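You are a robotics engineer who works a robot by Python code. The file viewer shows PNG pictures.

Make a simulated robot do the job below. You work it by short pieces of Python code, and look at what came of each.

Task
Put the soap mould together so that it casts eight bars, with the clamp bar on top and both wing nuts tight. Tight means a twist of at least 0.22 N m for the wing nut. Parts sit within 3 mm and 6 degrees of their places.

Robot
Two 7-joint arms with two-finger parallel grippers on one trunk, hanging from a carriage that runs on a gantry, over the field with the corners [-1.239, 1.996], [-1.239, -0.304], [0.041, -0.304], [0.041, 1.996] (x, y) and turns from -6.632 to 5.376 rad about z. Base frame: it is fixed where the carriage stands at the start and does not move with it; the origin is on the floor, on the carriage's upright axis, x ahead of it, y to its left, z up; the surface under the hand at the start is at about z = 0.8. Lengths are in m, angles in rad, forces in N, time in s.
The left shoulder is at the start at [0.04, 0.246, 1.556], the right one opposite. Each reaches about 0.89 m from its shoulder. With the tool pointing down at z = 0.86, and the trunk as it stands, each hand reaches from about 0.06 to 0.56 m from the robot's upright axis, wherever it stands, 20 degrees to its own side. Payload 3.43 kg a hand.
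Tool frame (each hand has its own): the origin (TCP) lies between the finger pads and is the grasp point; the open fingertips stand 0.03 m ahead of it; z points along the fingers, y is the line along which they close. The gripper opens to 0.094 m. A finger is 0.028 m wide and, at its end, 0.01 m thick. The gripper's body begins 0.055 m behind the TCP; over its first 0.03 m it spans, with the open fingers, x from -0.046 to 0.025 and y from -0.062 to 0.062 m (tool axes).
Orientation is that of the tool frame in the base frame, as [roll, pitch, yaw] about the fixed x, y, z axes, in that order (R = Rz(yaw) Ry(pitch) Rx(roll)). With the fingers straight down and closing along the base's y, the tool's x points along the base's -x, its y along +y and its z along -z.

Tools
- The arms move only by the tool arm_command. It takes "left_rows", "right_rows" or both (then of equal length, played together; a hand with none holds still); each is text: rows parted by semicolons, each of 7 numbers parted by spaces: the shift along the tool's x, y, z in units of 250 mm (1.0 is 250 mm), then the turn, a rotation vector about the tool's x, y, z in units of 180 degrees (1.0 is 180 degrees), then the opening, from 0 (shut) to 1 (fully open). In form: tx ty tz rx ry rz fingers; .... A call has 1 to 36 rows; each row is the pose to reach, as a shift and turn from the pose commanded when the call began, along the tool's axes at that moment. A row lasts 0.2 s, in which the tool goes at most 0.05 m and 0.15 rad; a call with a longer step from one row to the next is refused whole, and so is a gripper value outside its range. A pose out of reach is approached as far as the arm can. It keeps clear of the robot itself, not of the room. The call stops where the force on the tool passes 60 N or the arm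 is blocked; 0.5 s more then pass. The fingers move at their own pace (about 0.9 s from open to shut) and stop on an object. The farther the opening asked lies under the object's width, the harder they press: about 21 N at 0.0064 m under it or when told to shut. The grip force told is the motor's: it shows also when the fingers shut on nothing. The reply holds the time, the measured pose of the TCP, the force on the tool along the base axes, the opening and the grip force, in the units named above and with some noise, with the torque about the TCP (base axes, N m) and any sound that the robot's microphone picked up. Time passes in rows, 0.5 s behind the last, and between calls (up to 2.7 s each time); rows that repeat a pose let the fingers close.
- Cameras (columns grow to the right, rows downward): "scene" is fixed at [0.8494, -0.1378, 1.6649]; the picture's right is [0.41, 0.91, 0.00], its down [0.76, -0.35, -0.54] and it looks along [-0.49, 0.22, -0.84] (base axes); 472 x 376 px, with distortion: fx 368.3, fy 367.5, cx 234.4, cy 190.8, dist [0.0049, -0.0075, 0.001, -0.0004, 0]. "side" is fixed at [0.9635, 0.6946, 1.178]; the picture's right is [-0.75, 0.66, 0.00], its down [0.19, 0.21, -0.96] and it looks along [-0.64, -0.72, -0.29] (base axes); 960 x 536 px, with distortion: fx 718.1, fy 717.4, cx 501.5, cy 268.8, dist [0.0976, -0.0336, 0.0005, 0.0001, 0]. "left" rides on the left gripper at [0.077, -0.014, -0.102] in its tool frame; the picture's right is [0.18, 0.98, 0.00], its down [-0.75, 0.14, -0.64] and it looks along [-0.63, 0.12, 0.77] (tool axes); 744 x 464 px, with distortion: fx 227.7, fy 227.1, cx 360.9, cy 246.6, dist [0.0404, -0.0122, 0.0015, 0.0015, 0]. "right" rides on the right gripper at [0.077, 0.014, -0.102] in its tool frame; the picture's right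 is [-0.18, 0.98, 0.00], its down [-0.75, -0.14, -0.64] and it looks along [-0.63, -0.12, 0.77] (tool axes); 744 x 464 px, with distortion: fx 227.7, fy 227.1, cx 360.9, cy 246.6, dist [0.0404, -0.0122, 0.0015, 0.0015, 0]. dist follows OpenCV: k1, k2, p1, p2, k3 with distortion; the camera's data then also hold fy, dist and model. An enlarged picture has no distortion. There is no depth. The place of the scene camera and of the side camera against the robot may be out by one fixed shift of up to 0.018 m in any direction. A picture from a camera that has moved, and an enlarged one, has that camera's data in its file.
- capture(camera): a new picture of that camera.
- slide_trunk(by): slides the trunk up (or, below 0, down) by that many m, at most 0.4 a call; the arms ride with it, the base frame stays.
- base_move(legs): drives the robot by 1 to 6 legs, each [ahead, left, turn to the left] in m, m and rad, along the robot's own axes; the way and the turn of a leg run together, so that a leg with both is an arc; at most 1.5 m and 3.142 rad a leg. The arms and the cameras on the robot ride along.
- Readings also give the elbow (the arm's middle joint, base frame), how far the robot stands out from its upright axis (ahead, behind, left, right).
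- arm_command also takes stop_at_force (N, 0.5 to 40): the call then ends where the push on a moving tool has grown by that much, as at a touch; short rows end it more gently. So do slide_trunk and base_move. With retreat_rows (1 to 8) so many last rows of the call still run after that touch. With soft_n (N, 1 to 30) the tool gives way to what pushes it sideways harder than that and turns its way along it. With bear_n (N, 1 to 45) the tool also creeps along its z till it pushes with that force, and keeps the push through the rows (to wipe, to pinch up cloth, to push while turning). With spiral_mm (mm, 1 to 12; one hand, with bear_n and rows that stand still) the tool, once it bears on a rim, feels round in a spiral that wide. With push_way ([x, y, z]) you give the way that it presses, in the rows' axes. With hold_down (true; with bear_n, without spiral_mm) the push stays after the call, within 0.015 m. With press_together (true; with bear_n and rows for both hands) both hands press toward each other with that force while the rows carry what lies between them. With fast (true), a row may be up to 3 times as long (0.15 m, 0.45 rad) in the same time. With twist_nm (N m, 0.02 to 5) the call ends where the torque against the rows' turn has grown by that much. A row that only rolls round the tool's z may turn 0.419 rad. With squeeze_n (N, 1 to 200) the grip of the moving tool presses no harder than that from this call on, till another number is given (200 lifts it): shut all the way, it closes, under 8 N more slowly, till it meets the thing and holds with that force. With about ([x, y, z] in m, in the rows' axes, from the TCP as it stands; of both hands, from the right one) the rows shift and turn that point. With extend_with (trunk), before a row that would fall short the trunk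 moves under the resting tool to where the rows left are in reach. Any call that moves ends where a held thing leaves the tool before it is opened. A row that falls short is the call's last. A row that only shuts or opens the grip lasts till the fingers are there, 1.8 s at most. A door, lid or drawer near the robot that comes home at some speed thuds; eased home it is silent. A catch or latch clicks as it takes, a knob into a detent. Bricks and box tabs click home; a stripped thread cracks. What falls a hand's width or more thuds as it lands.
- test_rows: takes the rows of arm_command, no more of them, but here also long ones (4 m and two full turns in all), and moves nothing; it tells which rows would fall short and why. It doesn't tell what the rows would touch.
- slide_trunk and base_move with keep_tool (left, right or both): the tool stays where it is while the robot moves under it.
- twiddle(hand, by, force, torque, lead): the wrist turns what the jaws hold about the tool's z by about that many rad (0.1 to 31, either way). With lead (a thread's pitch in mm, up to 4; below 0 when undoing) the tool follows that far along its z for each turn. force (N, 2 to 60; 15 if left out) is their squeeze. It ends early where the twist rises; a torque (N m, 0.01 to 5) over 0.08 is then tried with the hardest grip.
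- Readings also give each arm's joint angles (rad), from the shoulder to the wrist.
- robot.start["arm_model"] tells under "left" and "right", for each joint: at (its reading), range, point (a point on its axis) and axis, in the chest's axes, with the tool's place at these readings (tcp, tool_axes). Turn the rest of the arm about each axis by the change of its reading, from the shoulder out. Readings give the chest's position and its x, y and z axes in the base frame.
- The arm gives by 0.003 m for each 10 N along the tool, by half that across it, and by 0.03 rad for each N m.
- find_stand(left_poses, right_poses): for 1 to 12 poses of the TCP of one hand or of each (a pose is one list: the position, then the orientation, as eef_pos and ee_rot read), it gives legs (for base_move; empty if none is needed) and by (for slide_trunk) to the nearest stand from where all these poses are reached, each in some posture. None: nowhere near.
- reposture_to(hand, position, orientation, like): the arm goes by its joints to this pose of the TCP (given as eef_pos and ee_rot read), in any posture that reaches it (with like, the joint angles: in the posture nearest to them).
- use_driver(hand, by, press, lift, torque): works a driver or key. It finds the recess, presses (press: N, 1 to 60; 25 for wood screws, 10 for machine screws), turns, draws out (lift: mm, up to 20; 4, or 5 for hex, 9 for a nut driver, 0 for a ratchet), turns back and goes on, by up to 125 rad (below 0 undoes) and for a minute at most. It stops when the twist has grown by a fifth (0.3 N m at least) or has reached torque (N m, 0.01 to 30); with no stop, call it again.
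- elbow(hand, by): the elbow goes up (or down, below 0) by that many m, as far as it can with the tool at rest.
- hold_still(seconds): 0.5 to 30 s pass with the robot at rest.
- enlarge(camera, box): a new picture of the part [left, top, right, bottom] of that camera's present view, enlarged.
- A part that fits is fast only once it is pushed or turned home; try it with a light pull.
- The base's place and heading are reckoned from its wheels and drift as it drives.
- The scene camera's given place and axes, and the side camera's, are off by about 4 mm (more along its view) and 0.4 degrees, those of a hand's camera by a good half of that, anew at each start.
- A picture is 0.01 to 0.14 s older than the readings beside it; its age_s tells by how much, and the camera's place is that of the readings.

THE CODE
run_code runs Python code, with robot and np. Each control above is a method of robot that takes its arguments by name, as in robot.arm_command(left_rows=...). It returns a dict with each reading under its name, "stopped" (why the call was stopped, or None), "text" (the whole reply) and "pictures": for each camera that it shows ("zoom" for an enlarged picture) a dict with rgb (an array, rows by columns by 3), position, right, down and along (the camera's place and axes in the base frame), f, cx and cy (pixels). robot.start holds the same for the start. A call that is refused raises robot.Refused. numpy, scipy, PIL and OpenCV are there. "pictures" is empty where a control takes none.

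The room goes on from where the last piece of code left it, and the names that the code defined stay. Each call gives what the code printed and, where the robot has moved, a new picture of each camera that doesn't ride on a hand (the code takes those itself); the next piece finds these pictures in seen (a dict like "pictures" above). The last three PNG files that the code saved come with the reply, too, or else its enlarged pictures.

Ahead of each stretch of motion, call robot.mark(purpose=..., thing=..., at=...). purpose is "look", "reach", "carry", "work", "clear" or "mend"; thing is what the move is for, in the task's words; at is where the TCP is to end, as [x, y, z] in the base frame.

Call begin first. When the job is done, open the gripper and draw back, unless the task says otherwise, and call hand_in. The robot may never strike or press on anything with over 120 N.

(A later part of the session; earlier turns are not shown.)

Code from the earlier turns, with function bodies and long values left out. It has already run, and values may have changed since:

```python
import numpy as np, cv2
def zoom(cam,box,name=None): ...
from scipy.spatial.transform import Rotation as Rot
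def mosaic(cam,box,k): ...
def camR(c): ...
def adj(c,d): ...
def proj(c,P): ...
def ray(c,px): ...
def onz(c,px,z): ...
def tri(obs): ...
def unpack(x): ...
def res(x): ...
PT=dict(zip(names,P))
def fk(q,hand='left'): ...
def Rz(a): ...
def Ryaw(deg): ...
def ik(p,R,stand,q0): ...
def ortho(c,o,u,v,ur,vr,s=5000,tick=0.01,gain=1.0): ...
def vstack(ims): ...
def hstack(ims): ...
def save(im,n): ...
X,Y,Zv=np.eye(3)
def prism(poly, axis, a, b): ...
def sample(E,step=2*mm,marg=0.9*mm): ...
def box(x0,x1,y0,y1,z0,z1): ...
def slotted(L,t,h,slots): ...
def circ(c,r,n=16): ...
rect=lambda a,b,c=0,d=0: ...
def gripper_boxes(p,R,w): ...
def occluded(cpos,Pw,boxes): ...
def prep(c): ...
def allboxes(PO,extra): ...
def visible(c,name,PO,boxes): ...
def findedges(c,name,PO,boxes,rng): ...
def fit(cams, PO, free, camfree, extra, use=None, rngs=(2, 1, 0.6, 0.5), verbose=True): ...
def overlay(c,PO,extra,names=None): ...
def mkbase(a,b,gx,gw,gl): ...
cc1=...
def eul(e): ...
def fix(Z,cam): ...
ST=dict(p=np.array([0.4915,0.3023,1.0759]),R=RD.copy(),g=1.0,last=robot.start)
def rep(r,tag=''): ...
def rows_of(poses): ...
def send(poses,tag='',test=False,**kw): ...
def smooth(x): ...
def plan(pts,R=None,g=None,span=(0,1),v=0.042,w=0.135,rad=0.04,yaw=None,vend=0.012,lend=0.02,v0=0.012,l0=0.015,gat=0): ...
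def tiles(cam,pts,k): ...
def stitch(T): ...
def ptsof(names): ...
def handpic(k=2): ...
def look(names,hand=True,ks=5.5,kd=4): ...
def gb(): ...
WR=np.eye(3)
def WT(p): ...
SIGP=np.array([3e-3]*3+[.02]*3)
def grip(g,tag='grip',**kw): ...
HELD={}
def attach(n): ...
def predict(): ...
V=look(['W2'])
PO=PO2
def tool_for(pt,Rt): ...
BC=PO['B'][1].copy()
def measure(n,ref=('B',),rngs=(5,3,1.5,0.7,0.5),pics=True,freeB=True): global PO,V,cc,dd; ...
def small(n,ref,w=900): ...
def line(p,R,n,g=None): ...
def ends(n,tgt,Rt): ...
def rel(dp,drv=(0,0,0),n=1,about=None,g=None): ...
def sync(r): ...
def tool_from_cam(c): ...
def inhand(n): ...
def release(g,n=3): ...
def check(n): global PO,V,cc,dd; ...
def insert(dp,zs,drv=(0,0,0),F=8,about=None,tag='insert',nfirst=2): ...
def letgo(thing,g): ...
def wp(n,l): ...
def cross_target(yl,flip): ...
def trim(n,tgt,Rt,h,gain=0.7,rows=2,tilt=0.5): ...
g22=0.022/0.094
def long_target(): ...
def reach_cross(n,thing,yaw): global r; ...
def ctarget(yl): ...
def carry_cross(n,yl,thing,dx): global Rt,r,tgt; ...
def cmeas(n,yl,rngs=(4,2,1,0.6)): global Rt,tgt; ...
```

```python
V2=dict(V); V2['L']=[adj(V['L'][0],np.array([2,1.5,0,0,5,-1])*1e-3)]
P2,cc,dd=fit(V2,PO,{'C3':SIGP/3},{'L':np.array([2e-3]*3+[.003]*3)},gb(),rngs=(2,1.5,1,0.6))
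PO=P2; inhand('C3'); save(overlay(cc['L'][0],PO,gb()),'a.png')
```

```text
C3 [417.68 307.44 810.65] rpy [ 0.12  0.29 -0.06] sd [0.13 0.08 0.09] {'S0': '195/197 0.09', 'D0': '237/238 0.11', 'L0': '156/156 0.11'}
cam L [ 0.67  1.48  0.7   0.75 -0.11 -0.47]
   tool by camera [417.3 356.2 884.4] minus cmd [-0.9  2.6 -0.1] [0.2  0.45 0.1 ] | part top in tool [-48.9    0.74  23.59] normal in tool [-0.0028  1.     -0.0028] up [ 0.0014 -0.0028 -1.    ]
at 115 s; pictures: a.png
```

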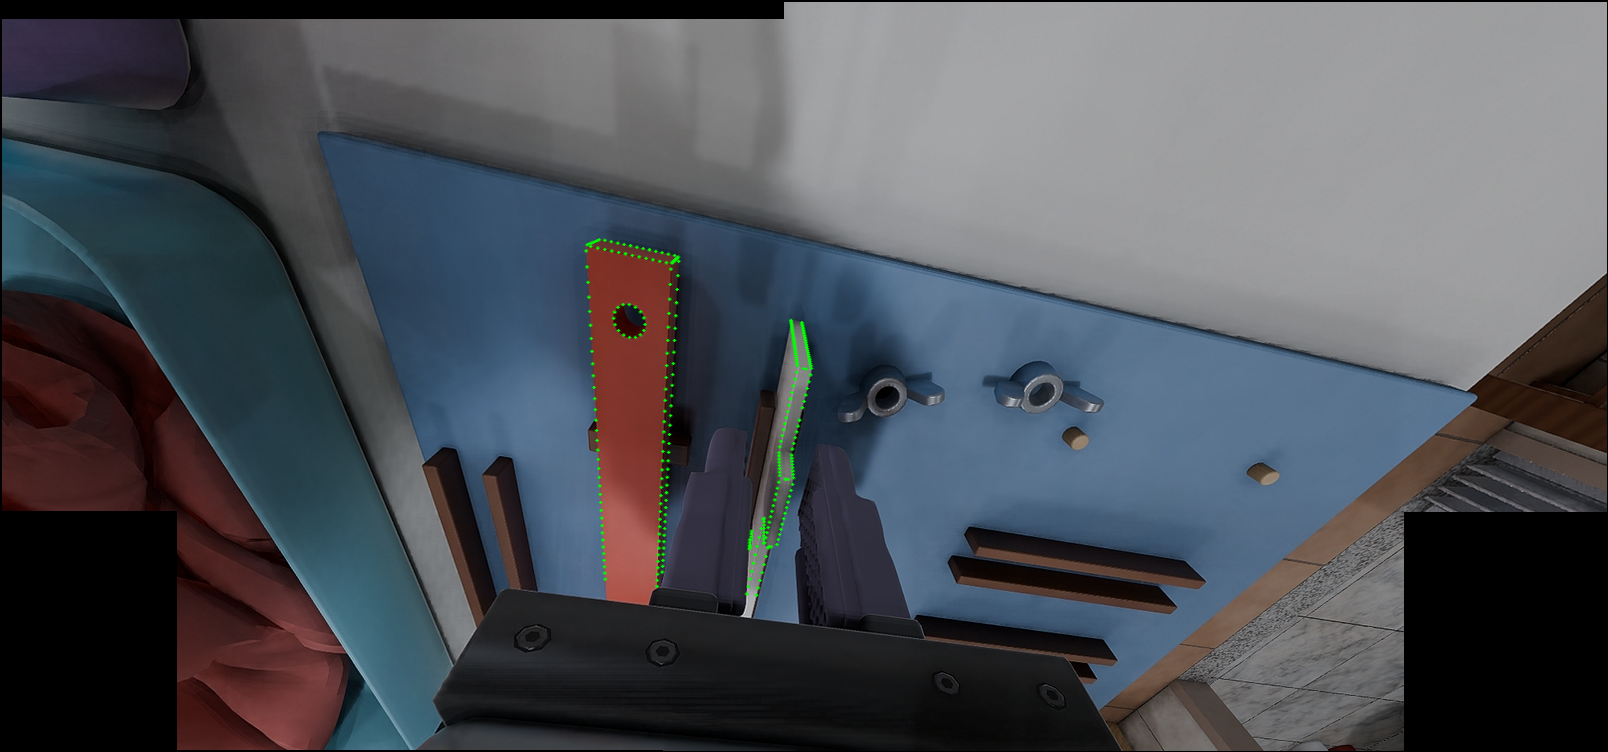

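```python
dL=np.r_[cc['L'][0]['position']-V['L'][0]['position'],Rot.from_matrix(camR(cc['L'][0]).T@camR(V['L'][0])).as_rotvec()]
NZ=adj(fix(zoom('left',[385,135,509,212]),'left'),dL); save(cv2.resize(NZ['rgb'],None,fx=2,fy=2,interpolation=cv2.INTER_CUBIC),'b.png')
n='C3'; thing='third cross divider of the soap mould'
r=send(rel((0.3,0,1.6),g=0),'grip'); assert 0.002<r['left_grip_width']<0.0042
attach(n); tgt,Rt=ctarget(0.059)
p,R=tool_for(tgt+[-0.0022,0,0.010],Rt); p0=ST['p'].copy()
pl=plan([[p0[0],p0[1],1.016],[p[0],p[1],1.016],p],R,span=(0.10,0.03),rad=0.025,v0=0.01,l0=0.018,vend=0.007,lend=0.016,yaw=90)
t=robot.test_rows(left_rows=rows_of(pl))['text']; print(len(pl),t); assert 'every row is in reach' in t
robot.mark(purpose='carry',thing=thing,at=(p-[0,0,0.06]).tolist())
r=send(pl,'carry'); assert r['stopped'] is None
cmeas(n,0.059,(5,3,1.5,0.7,0.5))
```

```text
grip t 115.7 stop None | pos [416.5 353.6 885.2] err [-2.   0.  -0.9] rot err [0.17 0.03 0.18] F [-0.9, -0.4, 0.0] T [-0.02, 0.02, -0.01] w 0.0037 20.7 q [ 0.56  1.51 -1.84  1.65 -0.3  -0.13  0.57]
    ["left joints allow a turn about the tool's z of: [3.491, -2.443]"]
   slot span 174.41 yaw -0.37 [572.1   65.99 890.47]
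   LD at [571.91  66.11 870.52] target [572.02  66.04 890.47]
21 every row is in reach
carry t 120.2 stop None | pos [523.7  67.2 976.2] err [0.2 0.5 0.3] rot err [-0.25  0.23 -0.41] F [-0.8, -0.6, -1.0] T [0.01, 0.05, 0.01] w 0.0035 21.1 q [ 0.93  1.12 -1.51  1.77 -1.1  -0.36  2.63]
    ["left joints allow a turn about the tool's z of: [5.76, -0.349]"]
C3 [570.82  67.48 901.22] rpy [ 0.02 -0.14 89.3 ] sd [0.08 0.09 0.07] {'S0': '223/223 0.17', 'D0': '257/281 0.18', 'L0': '93/94 0.05'}
W1 [482.06   7.58 832.41] rpy [ 0.02 -0.15 -0.05] sd [0.11 0.07 0.08] {'S0': '316/317 0.16', 'D0': '230/237 0.12', 'L0': '304/304 0.11'}
W2 [662.34   6.48 832.51] rpy [ -0.02   0.04 179.99] sd [0.15 0.1  0.07] {'S0': '282/308 0.16', 'D0': '317/317 0.05', 'L0': '41/46 0.31'}
LD [571.74   7.24 840.47] rpy [ 0.03  0.28 -0.  ] sd [0.27 0.1  0.07] {'S0': '263/267 0.05', 'D0': '122/122 0.05', 'L0': '183/183 0.03'}
cam L [ 0.1   0.02  0.05 -0.02  0.37 -0.05]
part minus predicted [1.   1.45 0.74] [ 0.14  0.02 -0.34] camL [-0.2  2.2 -0.1 -4.3 -1.2 -1.5]
   slot span 174.35 yaw -0.36 [572.13  66.01 890.48]
   LD at [571.89  66.23 870.5 ] target [572.03  66.09 890.48]
   end errors mm [[-1.22, 0.87, 10.7], [-1.21, 1.9, 10.77]]
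at 120 s; pictures: scene, side, b.png, a.png
```

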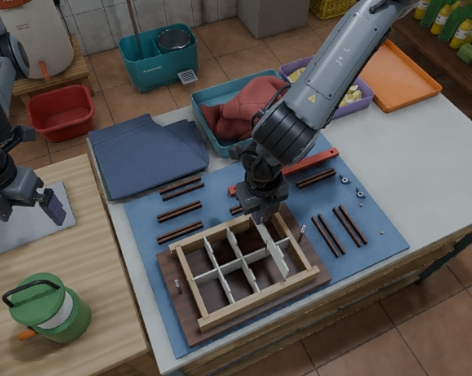

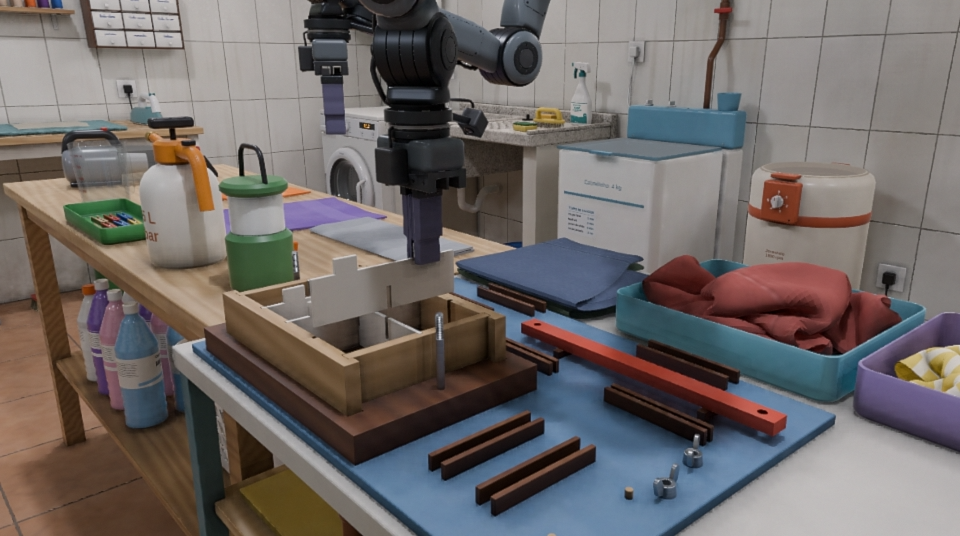

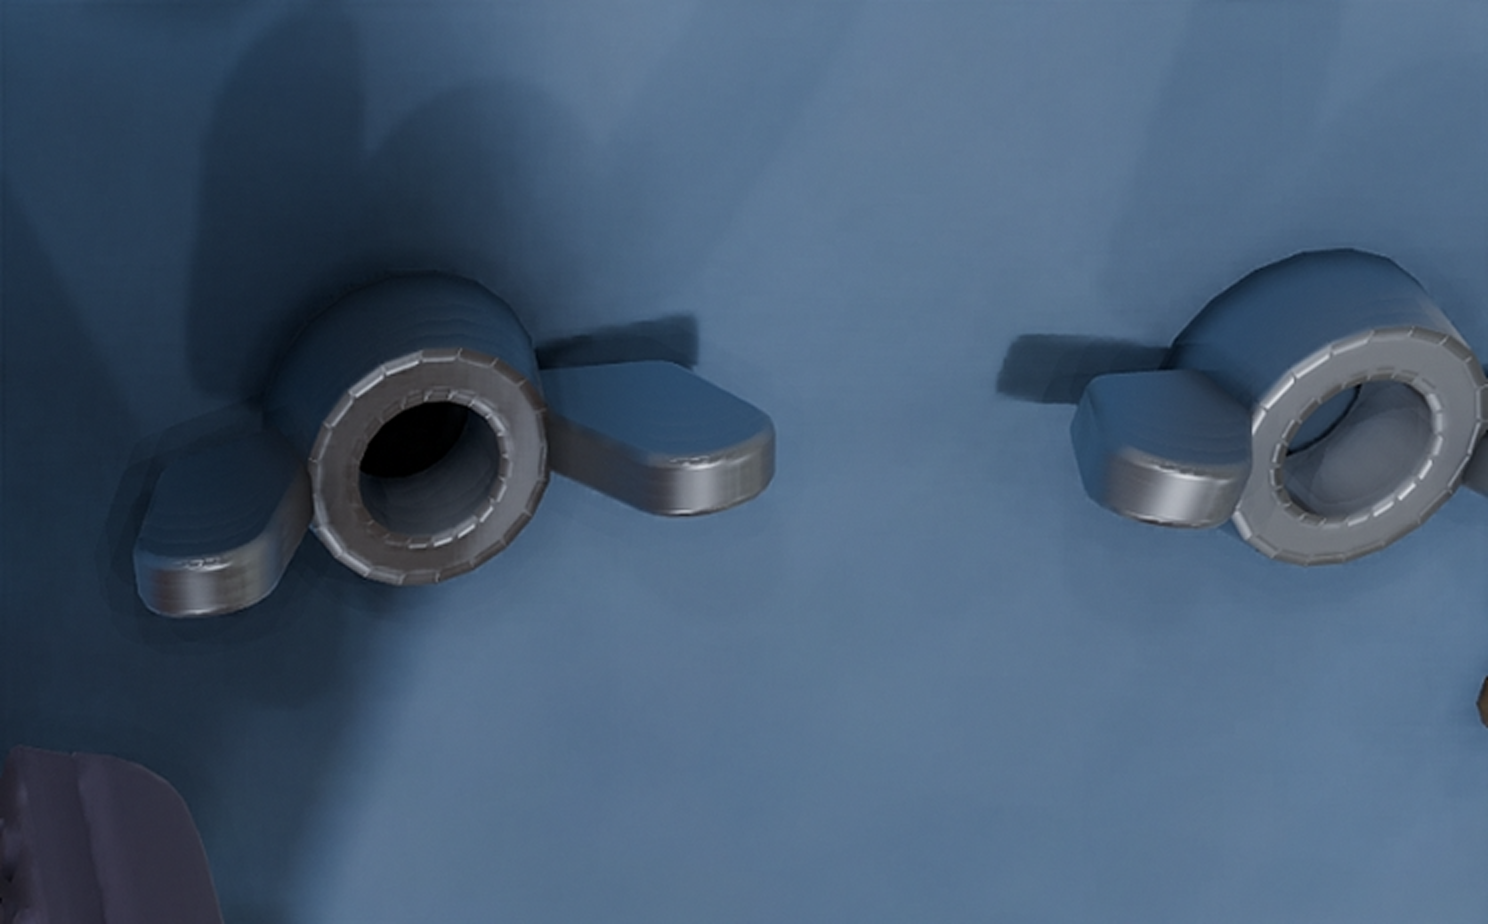

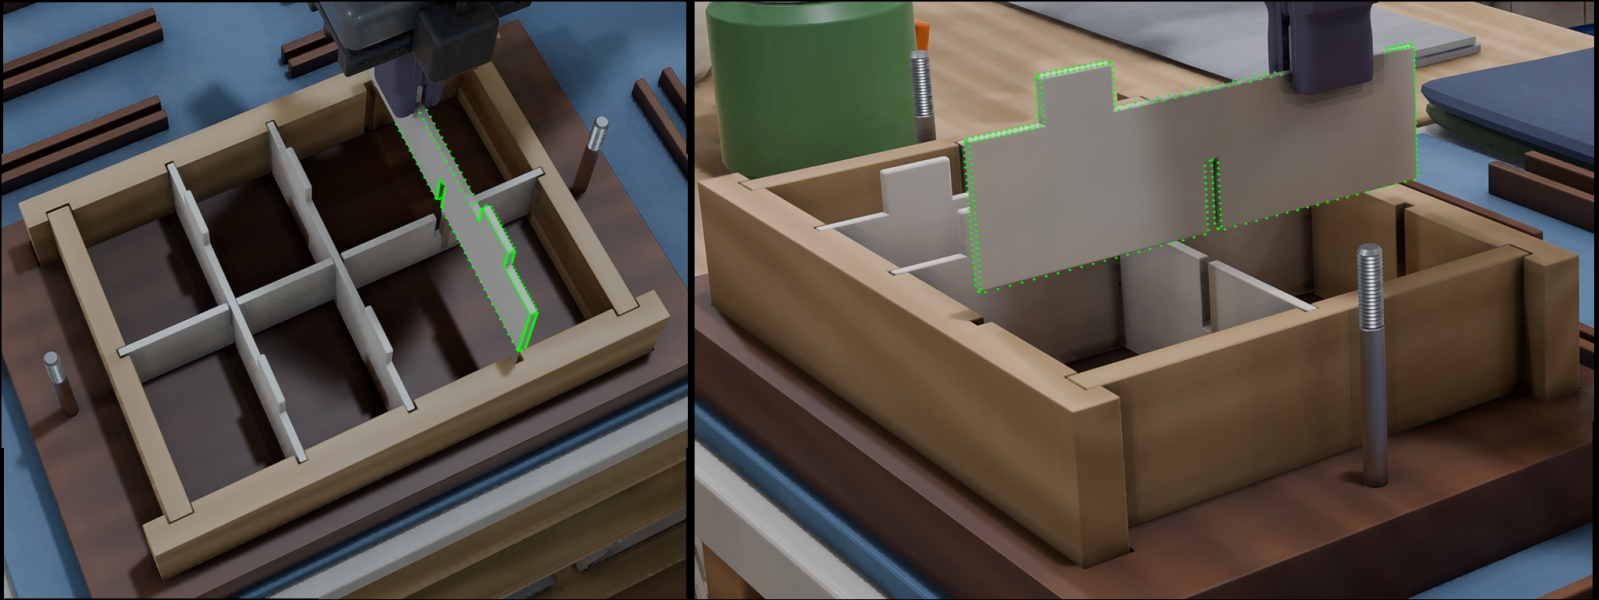

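```python
r=send(rel((1.1,-1.2,-9.0),(0,0,0.15),n=3,about=PO['C3'][1]),'trim')
cmeas('C3',0.059)
```

```text
trim t 121.1 stop None | pos [523.5  65.7 966.7] err [-1.2  0.3 -0.2] rot err [-0.25  0.17 -0.11] F [0.6, 0.1, -0.1] T [0.01, -0.03, 0.02] w 0.0035 20.3 q [ 0.96  1.1  -1.57  1.76 -1.07 -0.36  2.64]
    ["left joints allow a turn about the tool's z of: [5.76, -0.349]"]
C3 [571.79  66.56 892.07] rpy [ 0.08 -0.15 89.82] sd [0.08 0.09 0.07] {'S0': '226/228 0.17', 'D0': '256/281 0.19', 'L0': '91/91 0.07'}
W1 [482.05   7.56 832.45] rpy [ 0.   -0.11 -0.05] sd [0.1  0.08 0.08] {'S0': '291/292 0.17', 'D0': '228/239 0.13', 'L0': '296/296 0.12'}
W2 [662.22   6.29 832.47] rpy [ -0.02  -0.03 180.  ] sd [0.15 0.11 0.07] {'S0': '268/293 0.16', 'D0': '311/311 0.06', 'L0': '22/23 0.42'}
LD [571.69   7.2  840.49] rpy [0.01 0.34 0.  ] sd [0.28 0.1  0.07] {'S0': '254/257 0.05', 'D0': '124/124 0.06', 'L0': '187/187 0.03'}
cam L [ 0.07  0.03  0.02 -0.14  0.26  0.03]
part minus predicted [-0.13  0.28 -0.15] [0.01 0.05 0.37] camL [-1.1  0.5 -0.9 -4.5 -0.3 -1.3]
   slot span 174.28 yaw -0.42 [572.12  65.92 890.47]
   LD at [571.87  66.19 870.5 ] target [572.02  66.03 890.47]
   end errors mm [[-0.23, 0.89, 1.48], [-0.24, 0.18, 1.71]]
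at 121 s; pictures: scene, side, a.png
```

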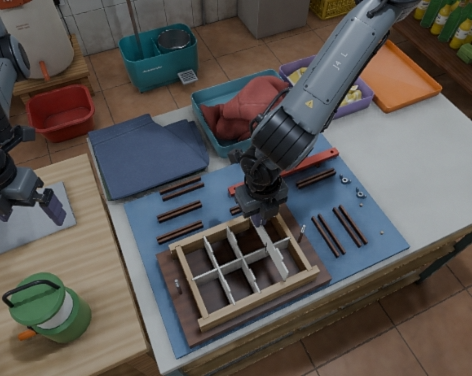

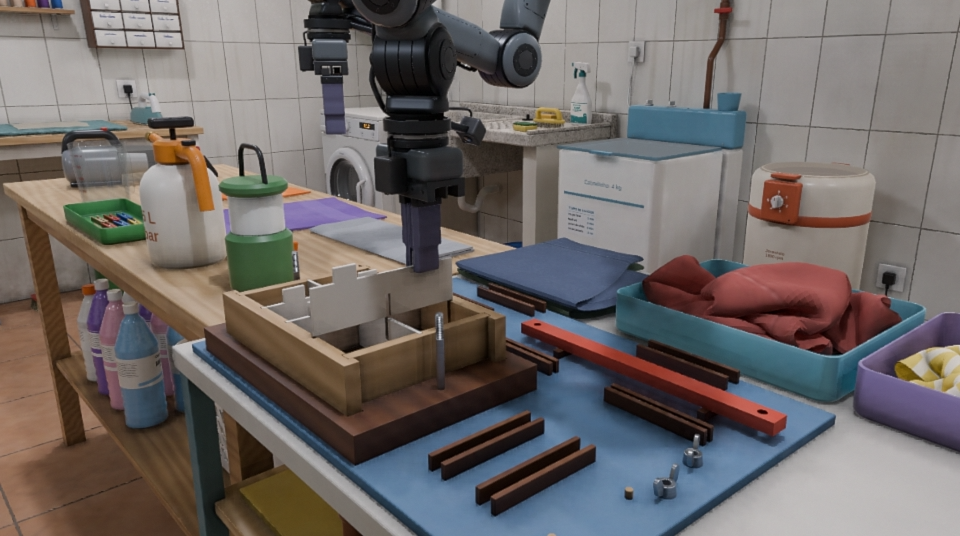

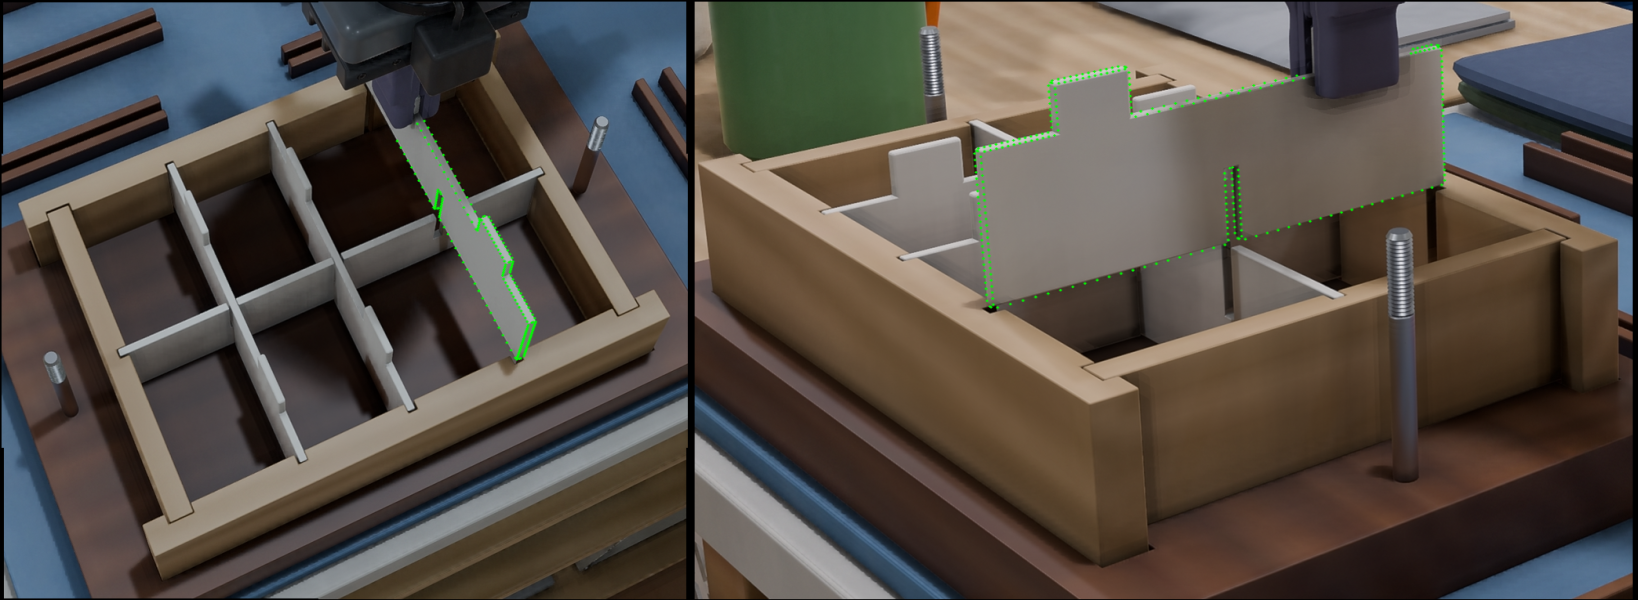

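```python
r=insert((0,-0.4,-0.5),(1.6,3,4.8),drv=(0,0,-0.1),about=PO['C3'][1],F=3,nfirst=1)
cmeas('C3',0.059)
```

```text
insert t 122.2 stop None | pos [523.9  64.5 960.5] err [-0.7 -0.6 -1.6] rot err [-0.25  0.17 -0.01] F [0.2, 0.4, -0.9] T [0.02, 0.04, 0.01] w 0.0035 21.0 q [ 0.95  1.1  -1.57  1.74 -1.06 -0.36  2.63]
    ["left joints allow a turn about the tool's z of: [5.76, -0.349]"]
C3 [572.78  66.15 886.9 ] rpy [ 0.02 -0.19 89.81] sd [0.08 0.09 0.07] {'S0': '217/218 0.14', 'D0': '247/266 0.17', 'L0': '82/82 0.08'}
W1 [482.03   7.55 832.48] rpy [ 0.   -0.06 -0.05] sd [0.1  0.08 0.07] {'S0': '264/265 0.18', 'D0': '233/244 0.12', 'L0': '315/315 0.11'}
W2 [662.2    6.27 832.46] rpy [ -0.01  -0.05 180.  ] sd [0.15 0.11 0.07] {'S0': '261/286 0.16', 'D0': '308/308 0.07', 'L0': '14/15 0.37'}
LD [571.6    7.16 840.51] rpy [0.01 0.46 0.  ] sd [0.29 0.1  0.06] {'S0': '247/250 0.05', 'D0': '141/141 0.04', 'L0': '194/194 0.03'}
cam L [ 0.09  0.    0.05  0.02  0.39 -0.1 ]
part minus predicted [ 1.   -0.01 -0.36] [ 0.04 -0.06  0.1 ] camL [-0.9  2.3  0.2 -4.9 -1.4 -0.9]
   slot span 174.24 yaw -0.42 [572.13  65.9  890.48]
   LD at [571.84  66.16 870.52] target [572.02  66.   890.48]
   end errors mm [[0.77, 0.5, -3.61], [0.77, -0.2, -3.54]]
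at 122 s; pictures: scene, side, a.png
```

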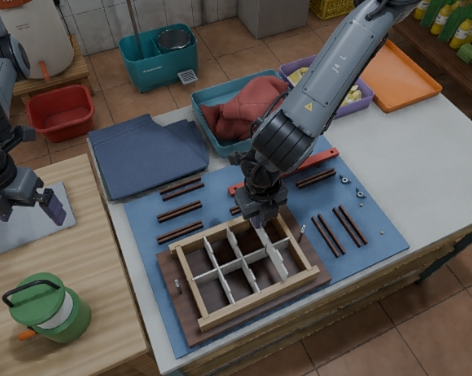

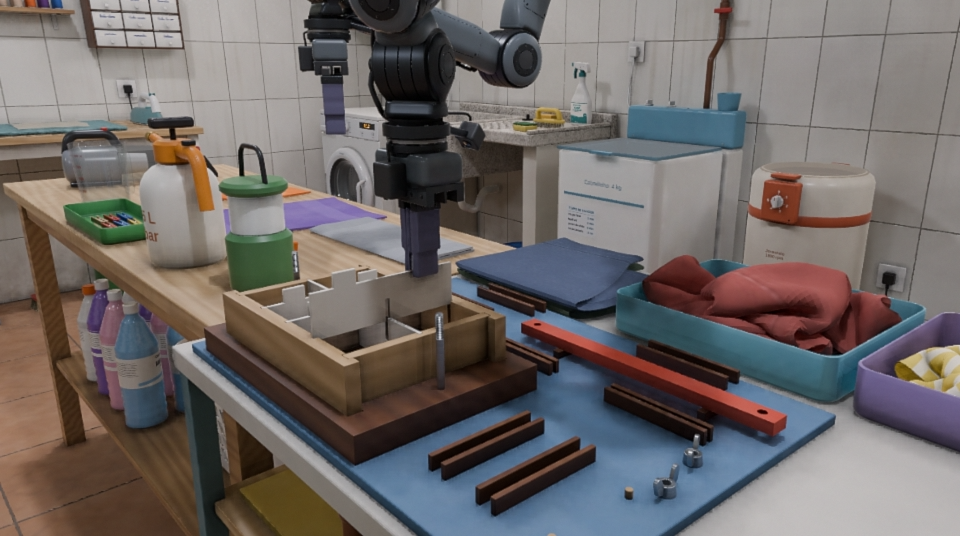

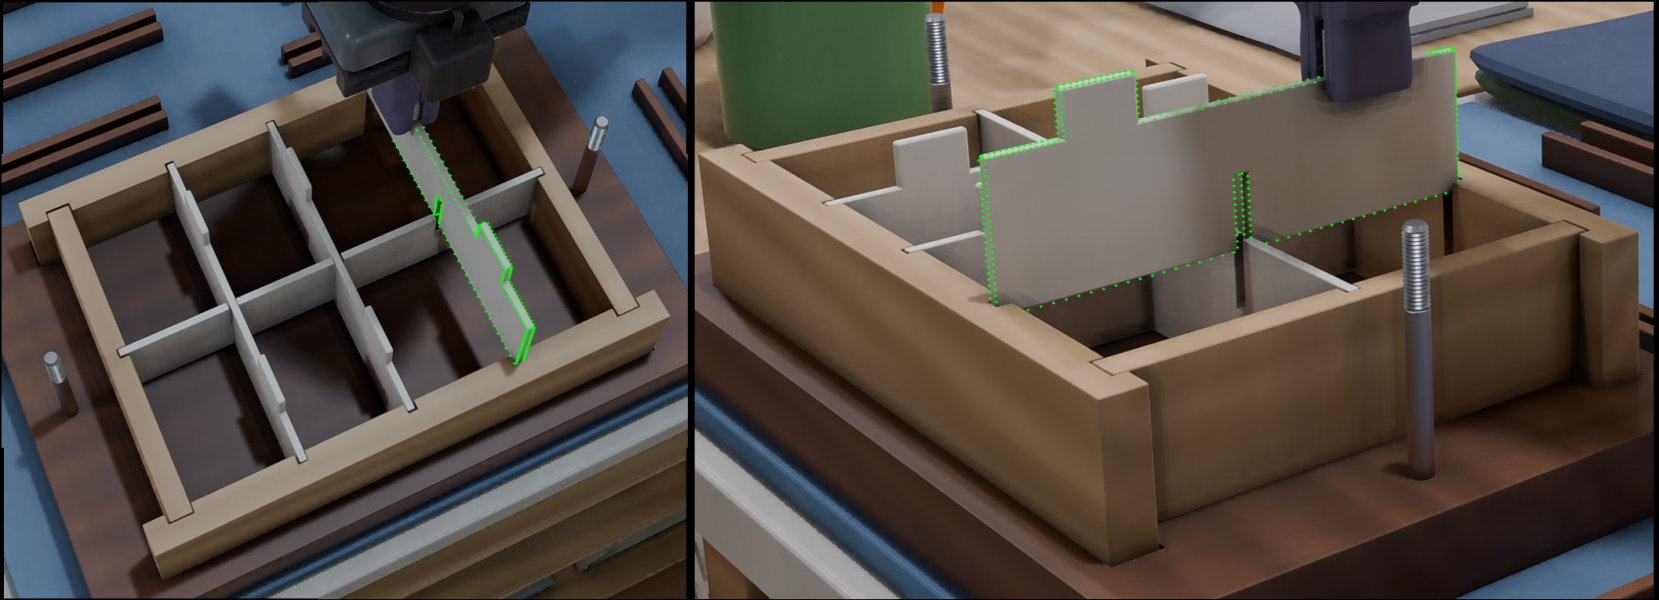

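```python
r=insert((-0.7,0,-15),(19,22,25,30,35,40,44,46,47.5,48.8),F=5,nfirst=3)
cmeas('C3',0.059,(6,4,2,1,0.6))
```

```text
insert t 125.4 stop stopped in row 13 (left hand): the force on the tool changed by as much as was asked; the commanded pose now lies on the row's line, as far along as the tool got | pos [523.7  63.7 915.4] err [-0.2 -1.4  2.1] rot err [-0.25  0.17 -0.01] F [1.3, 0.8, 0.5] T [0.02, -0.03, 0.0] w 0.0035 21.2 q [ 0.88  1.03 -1.59  1.62 -0.96 -0.36  2.56]
    ["left joints allow a turn about the tool's z of: [5.76, -0.524]", "stopped in row 13 (left hand): the force on the tool changed by as much as was asked; the commanded pose now lies on the row's line, as far along as the tool got"]
C3 [571.6   67.95 841.08] rpy [ 0.18 -1.98 89.16] sd [0.17 0.38 0.11] {'S0': '118/125 0.19', 'D0': '112/127 0.15', 'L0': '7/30 0.27'}
W1 [482.02   7.18 832.49] rpy [ 0.02 -0.19 -0.06] sd [0.13 0.09 0.07] {'S0': '231/239 0.16', 'D0': '221/236 0.08', 'L0': '240/240 0.10'}
W2 [662.23   6.33 832.46] rpy [ -0.01  -0.02 179.99] sd [0.15 0.11 0.07] {'S0': '267/292 0.16', 'D0': '314/314 0.07'}
LD [571.53   6.96 840.51] rpy [0.01 0.47 0.04] sd [0.31 0.1  0.05] {'S0': '234/235 0.06', 'D0': '266/266 0.03', 'L0': '196/196 0.04'}
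cam L [-0.22 -0.09 -0.11  0.16 -1.07  0.14]
part minus predicted [-0.48  1.8  -0.72] [ 1.78  0.15 -0.65] camL [-0.9  1.  -1.  -5.  -0.2 -1.3]
   slot span 174.37 yaw -0.28 [572.08  65.74 890.5 ]
   LD at [571.73  65.96 870.52] target [571.94  65.83 890.5 ]
   end errors mm [[-0.34, 1.29, -49.7], [-0.33, 2.96, -49.14]]
at 125 s; pictures: scene, side, a.png
```

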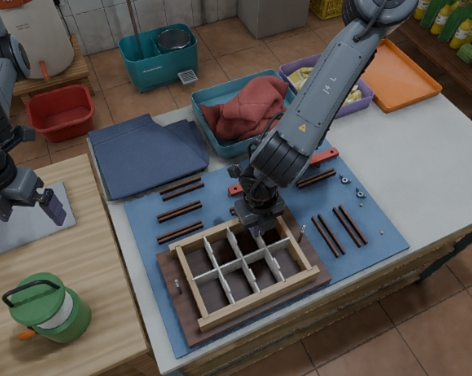

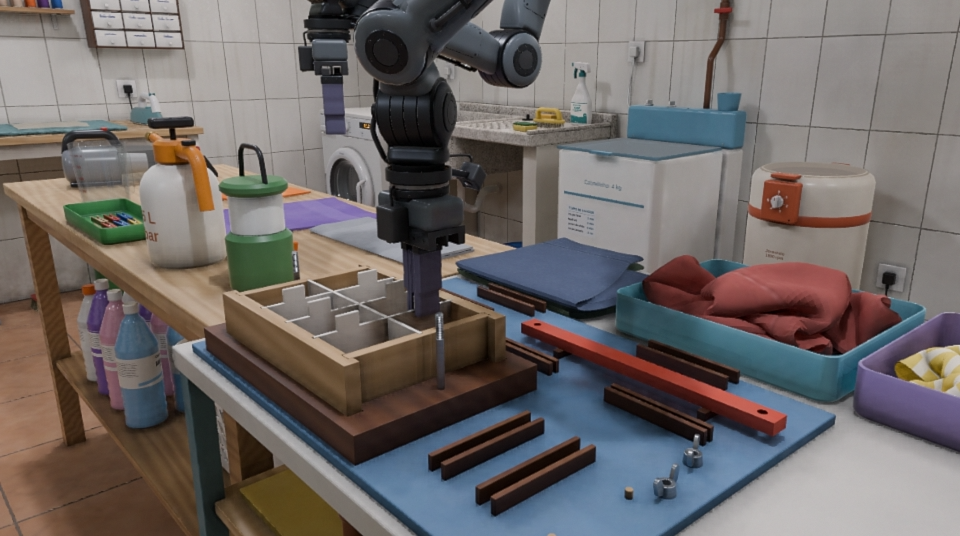

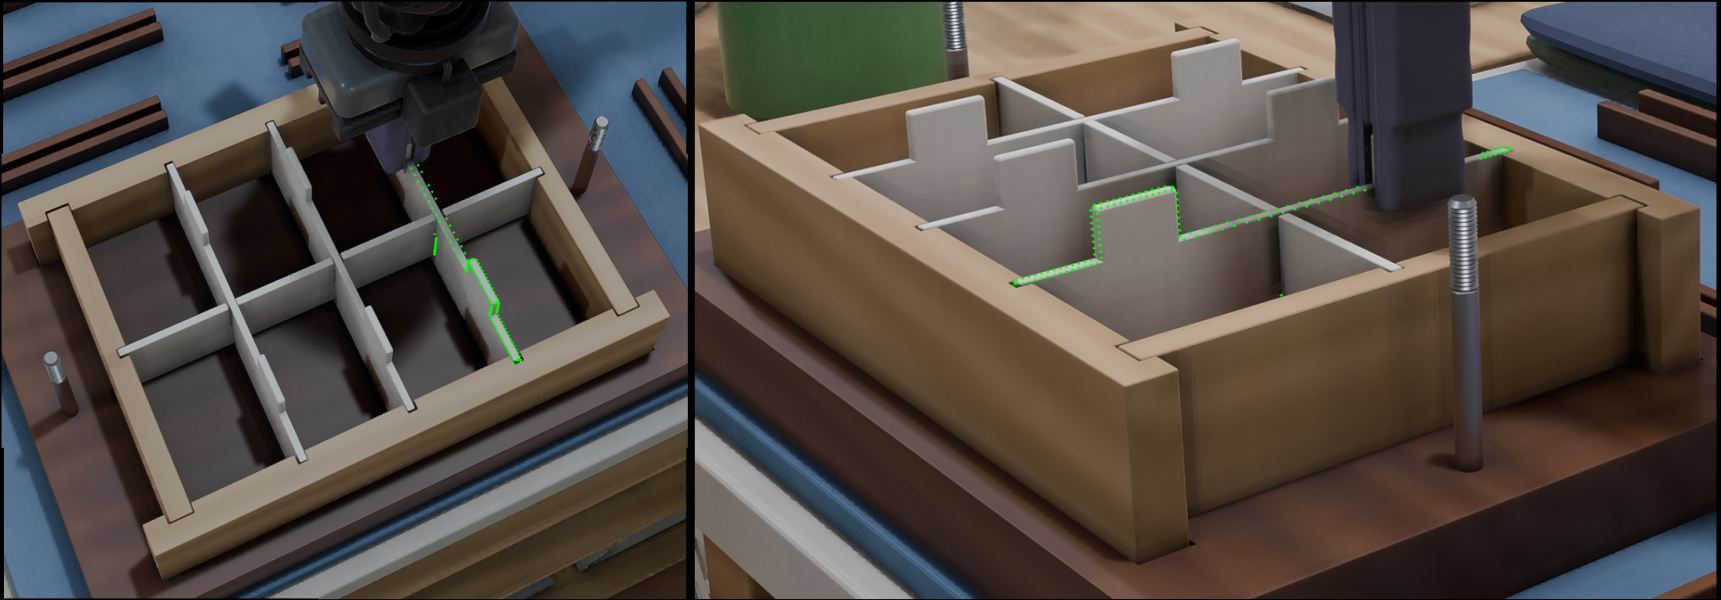

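```python
PO['C3'][1]=np.array([0.5719,0.0658,0.8405]); PO['C3'][2]=Rz(np.radians(89.7))
letgo('third cross divider of the soap mould',g22)
g40=0.040/0.094
pw=PO['R'][1]+[0.0,-0.0025,0.0325]; p0=ST['p'].copy()
pl=plan([[p0[0],p0[1],0.968],[pw[0],pw[1],0.955],pw],Ryaw(-90),g40,span=(0.04,0.05),rad=0.03,yaw=-90,gat=0.05)
robot.mark(purpose='reach',thing='clamp bar',at=pw.tolist())
r=send(pl,'reach bar')
V=look(['R','C3','E1'])
V['L']=[adj(V['L'][0],np.array([2,2,0.5,0,5,-1])*1e-3)]
PO,cc,dd=fit(V,PO,{'R':SIGP/3,'C3':np.array([1e-3,1e-3,1e-3,.01,.01,.01]),'E1':np.array([1e-3,1e-3,1e-3,.01,.01,.01])},{'L':np.array([2e-3]*3+[.004]*3)},gb(),rngs=(2,1.5,1,0.6))
inhand('R'); save(overlay(cc['L'][0],PO,gb()),'b.png'); small('R',[])
```

```text
open t 125.9 stop None | pos [523.7  63.8 915.4] err [-0.2 -1.3 -1.6] rot err [-0.25  0.23 -0.01] F [-0.2, 0.9, -0.4] T [0.05, 0.01, -0.01] w 0.0215 0.2 q [ 0.88  1.03 -1.59  1.62 -0.96 -0.36  2.56]
    ["left joints allow a turn about the tool's z of: [5.76, -0.524]"]
reach bar t 130.0 stop None | pos [363.9 233.6 850.1] err [-0.8 -1.3 -3. ] rot err [0.06 0.09 0.07] F [-0.4, -0.1, 0.7] T [-0.02, 0.07, -0.03] w 0.0406 0.0 q [ 0.57  1.31 -1.87  1.79 -0.3  -0.43  0.72]
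    ["left joints allow a turn about the tool's z of: [3.84, -2.269]"]
R [364.72 237.38 820.6 ] rpy [ 0.04 -0.34  0.01] sd [0.1  0.09 0.07] {'S0': '278/278 0.11', 'D0': '304/304 0.11', 'L0': '101/101 0.09'}
C3 [571.69  65.56 840.46] rpy [-0.01 -0.09 89.77] sd [0.13 0.28 0.06] {'S0': '203/204 0.12', 'D0': '187/193 0.13'}
E1 [572.59 128.73 840.45] rpy [ -0.06  -0.19 -90.17] sd [0.19 0.33 0.07] {'S0': '127/127 0.14', 'D0': '93/93 0.09'}
cam L [-0.79 -0.23 -1.28  0.3   0.71  1.13]
   tool by camera [365.  236.1 851. ] minus cmd [ 0.3  1.2 -2.1] [-0.04  0.42 -0.03] | part top in tool [ 1.28 -0.24 16.36] normal in tool [ 0.0007  0.9999 -0.0133] up [-0.0013 -0.0133 -0.9999]
at 130 s; pictures: scene, side, b.png
```

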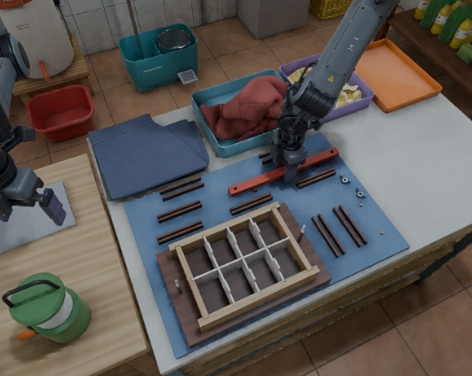

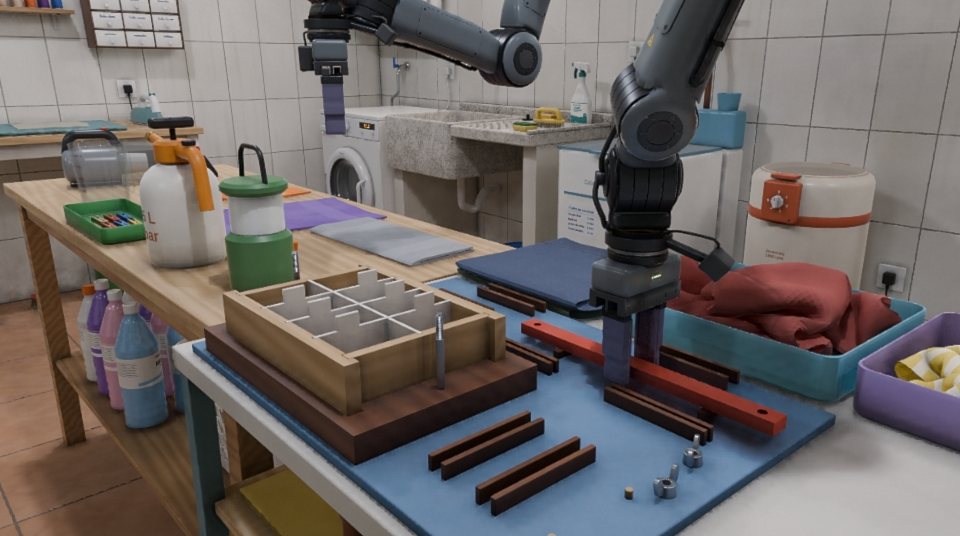

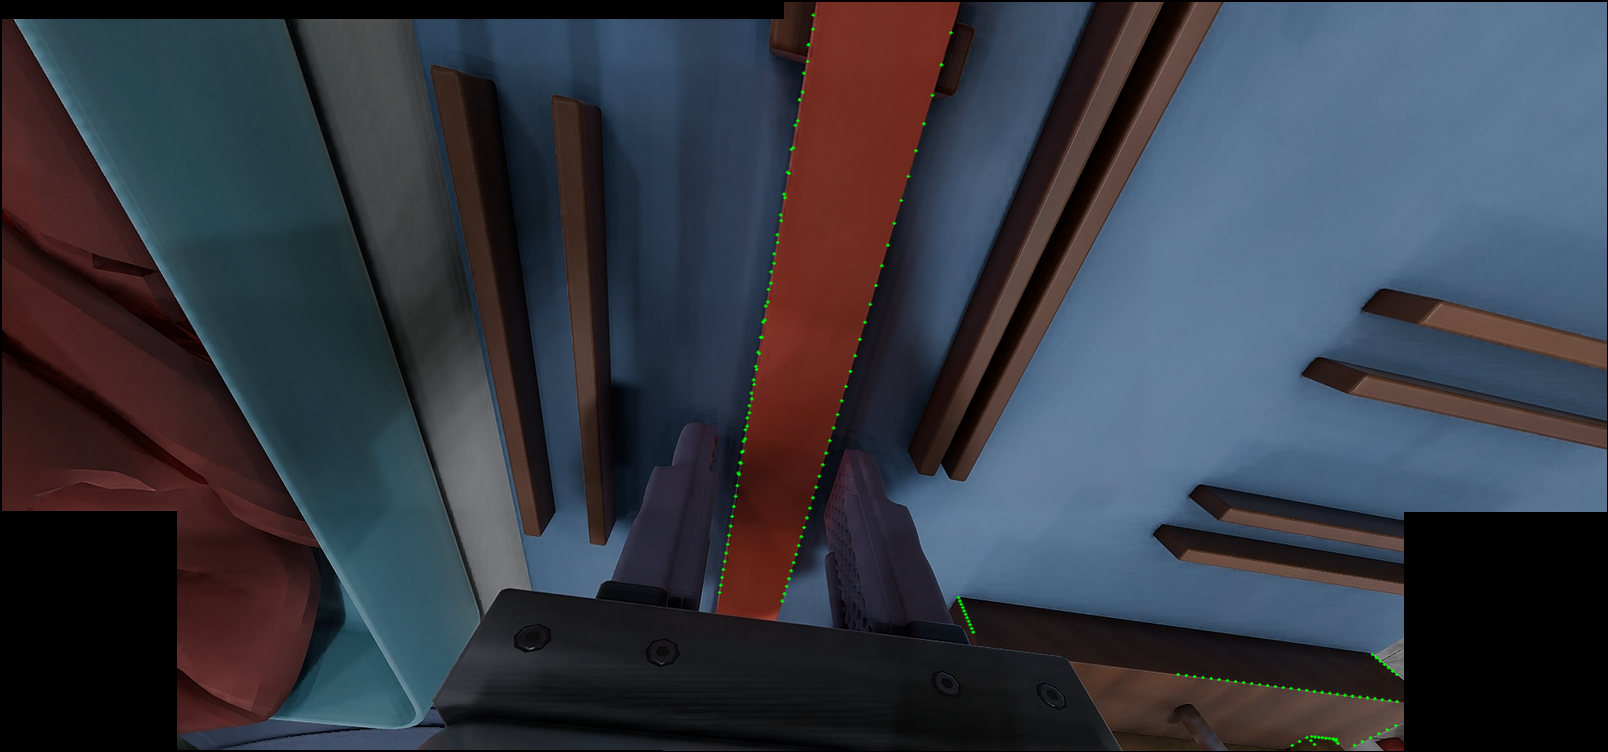

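```python
r=send(rel((0,0,1.5),g=0),'grip'); assert 0.020<r['left_grip_width']<0.0255
attach('R'); HELD['R']=(WR@ST['R']).T@Rot.from_euler('xyz',[0.04,0.3,0.0],degrees=True).as_matrix()
tgt=np.array([BC[0],BC[1],0.9205]); Rt=np.eye(3)
p,R=tool_for(tgt+[0,0,0.011],Rt); p0=ST['p'].copy()
pl=plan([[p0[0],p0[1],0.992],[p[0],p[1],0.992],p],R,span=(0.05,0.03),rad=0.035,v0=0.012,l0=0.012,vend=0.007,lend=0.014)
print([np.round(a[0],3).tolist() for a in pl])
robot.mark(purpose='carry',thing='clamp bar',at=(p-[0,0,0.041]).tolist())
r=send(pl,'carry'); assert r['stopped'] is None
measure('R',ref=('B',),pics=False); ends('R',tgt,Rt); small('R',[])
```

```text
grip t 130.7 stop None | pos [363.6 234.2 851.1] err [-1.1 -0.7 -3.5] rot err [ 0.06 -0.03  0.07] F [-0.3, 0.8, 0.0] T [-0.09, 0.0, -0.02] w 0.0231 20.8 q [ 0.57  1.31 -1.87  1.8  -0.3  -0.43  0.72]
    ["left joints allow a turn about the tool's z of: [3.84, -2.269]"]
[[0.365, 0.235, 0.866], [0.365, 0.235, 0.882], [0.365, 0.235, 0.911], [0.365, 0.235, 0.951], [0.374, 0.224, 0.987], [0.401, 0.194, 0.992], [0.428, 0.164, 0.992], [0.456, 0.134, 0.992], [0.483, 0.103, 0.992], [0.51, 0.073, 0.992], [0.538, 0.043, 0.992], [0.556, 0.022, 0.991], [0.566, 0.011, 0.985], [0.57, 0.007, 0.979], [0.571, 0.005, 0.972], [0.572, 0.005, 0.965]]
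carry t 134.4 stop None | pos [572.2   5.5 964.2] err [ 0.6  0.8 -1.3] rot err [-0.13  0.09  0.07] F [-0.4, 0.7, 0.3] T [0.03, 0.02, -0.01] w 0.0232 20.7 q [ 1.04  0.91 -1.56  1.53 -1.13 -0.3   1.06]
    ["left joints allow a turn about the tool's z of: [4.363, -2.094]"]
R [572.57   8.75 933.25] rpy [-0.32 -0.47 -0.  ] sd [0.08 0.1  0.06] {'S0': '251/251 0.11', 'D0': '286/293 0.10', 'L0': '73/73 0.14'}
B [571.79   7.23 840.5 ] rpy [-0.  0. -0.] sd [0.04 0.07 0.01] {'S0': '313/328 0.07', 'D0': '289/291 0.07', 'L0': '59/59 0.07'}
cam L [-0.01 -0.   -0.   -0.   -0.02  0.05]
part minus predicted [0.77 1.55 1.75] [-0.32 -0.47 -0.  ] camL [ 3.   0.8  0.5 -0.8  6.7 -1.1]
   end errors mm [[0.76, 1.55, 13.7], [0.79, 1.55, 11.81]]
at 134 s; pictures: scene, side, a.png
```

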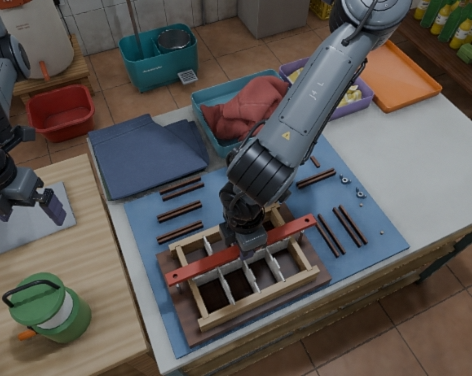

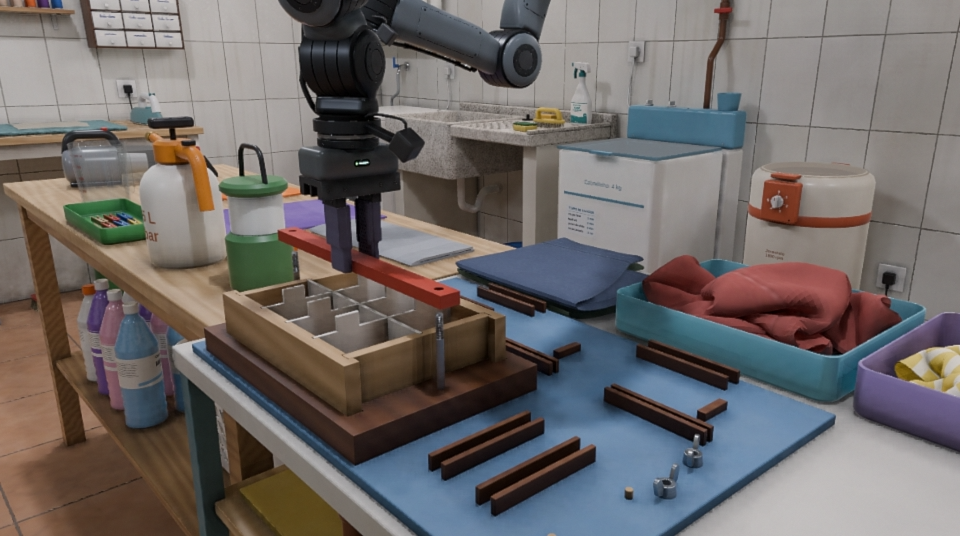

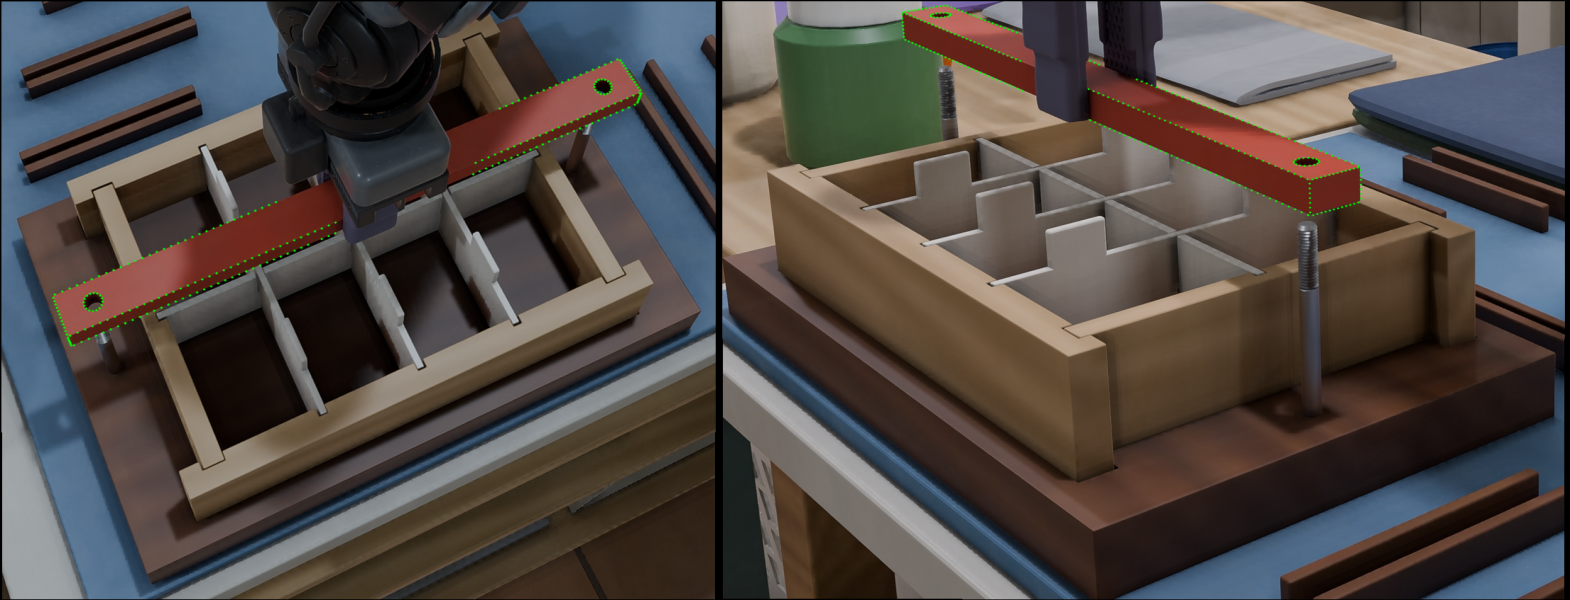

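```python
ims=[]
for sy in (1,-1):
    row=[]
    for k in 'SLR':
        im=ortho(cc1[k][0],(BC[0],BC[1]+sy*0.152,0.9205),Y,X,(-0.008,0.008),(-0.008,0.008),20000,tick=0,gain=1.3)
        cv2.circle(im,(160,160),80,(0,255,0),1); cv2.circle(im,(160,160),62,(0,255,0),1); row.append(im)
    c=cc1['D'][0]; o=np.array([BC[0],BC[1]+sy*0.152,0.9205]); v=o-c['position']; u=np.array([v[1],-v[0],0]); u/=np.linalg.norm(u)
    im=ortho(c,o,u,-Zv,(-0.008,0.008),(-0.004,0.012),20000,tick=0,gain=1.3)
    for x in(80,240): cv2.line(im,(x,0),(x,320),(0,255,0),1)
    cv2.line(im,(0,80),(320,80),(0,255,0),1); row.append(im); ims.append(hstack(row))
save(vstack(ims),'a.png')
ims=[]
for n in('N1','N2'):
    row=[]
    for zz in (0.8215,0.831):
        o=np.r_[PT[n][:2]+[0,0.0005],zz]
        row.append(ortho(cc1['L'][0],o,X,-Y,(-0.025,0.025),(-0.018,0.018),12000,tick=0.005,gain=1.3))
    ims.append(hstack(row))
save(vstack(ims),'b.png')
```

```text
at 134 s; pictures: a.png, b.png
```

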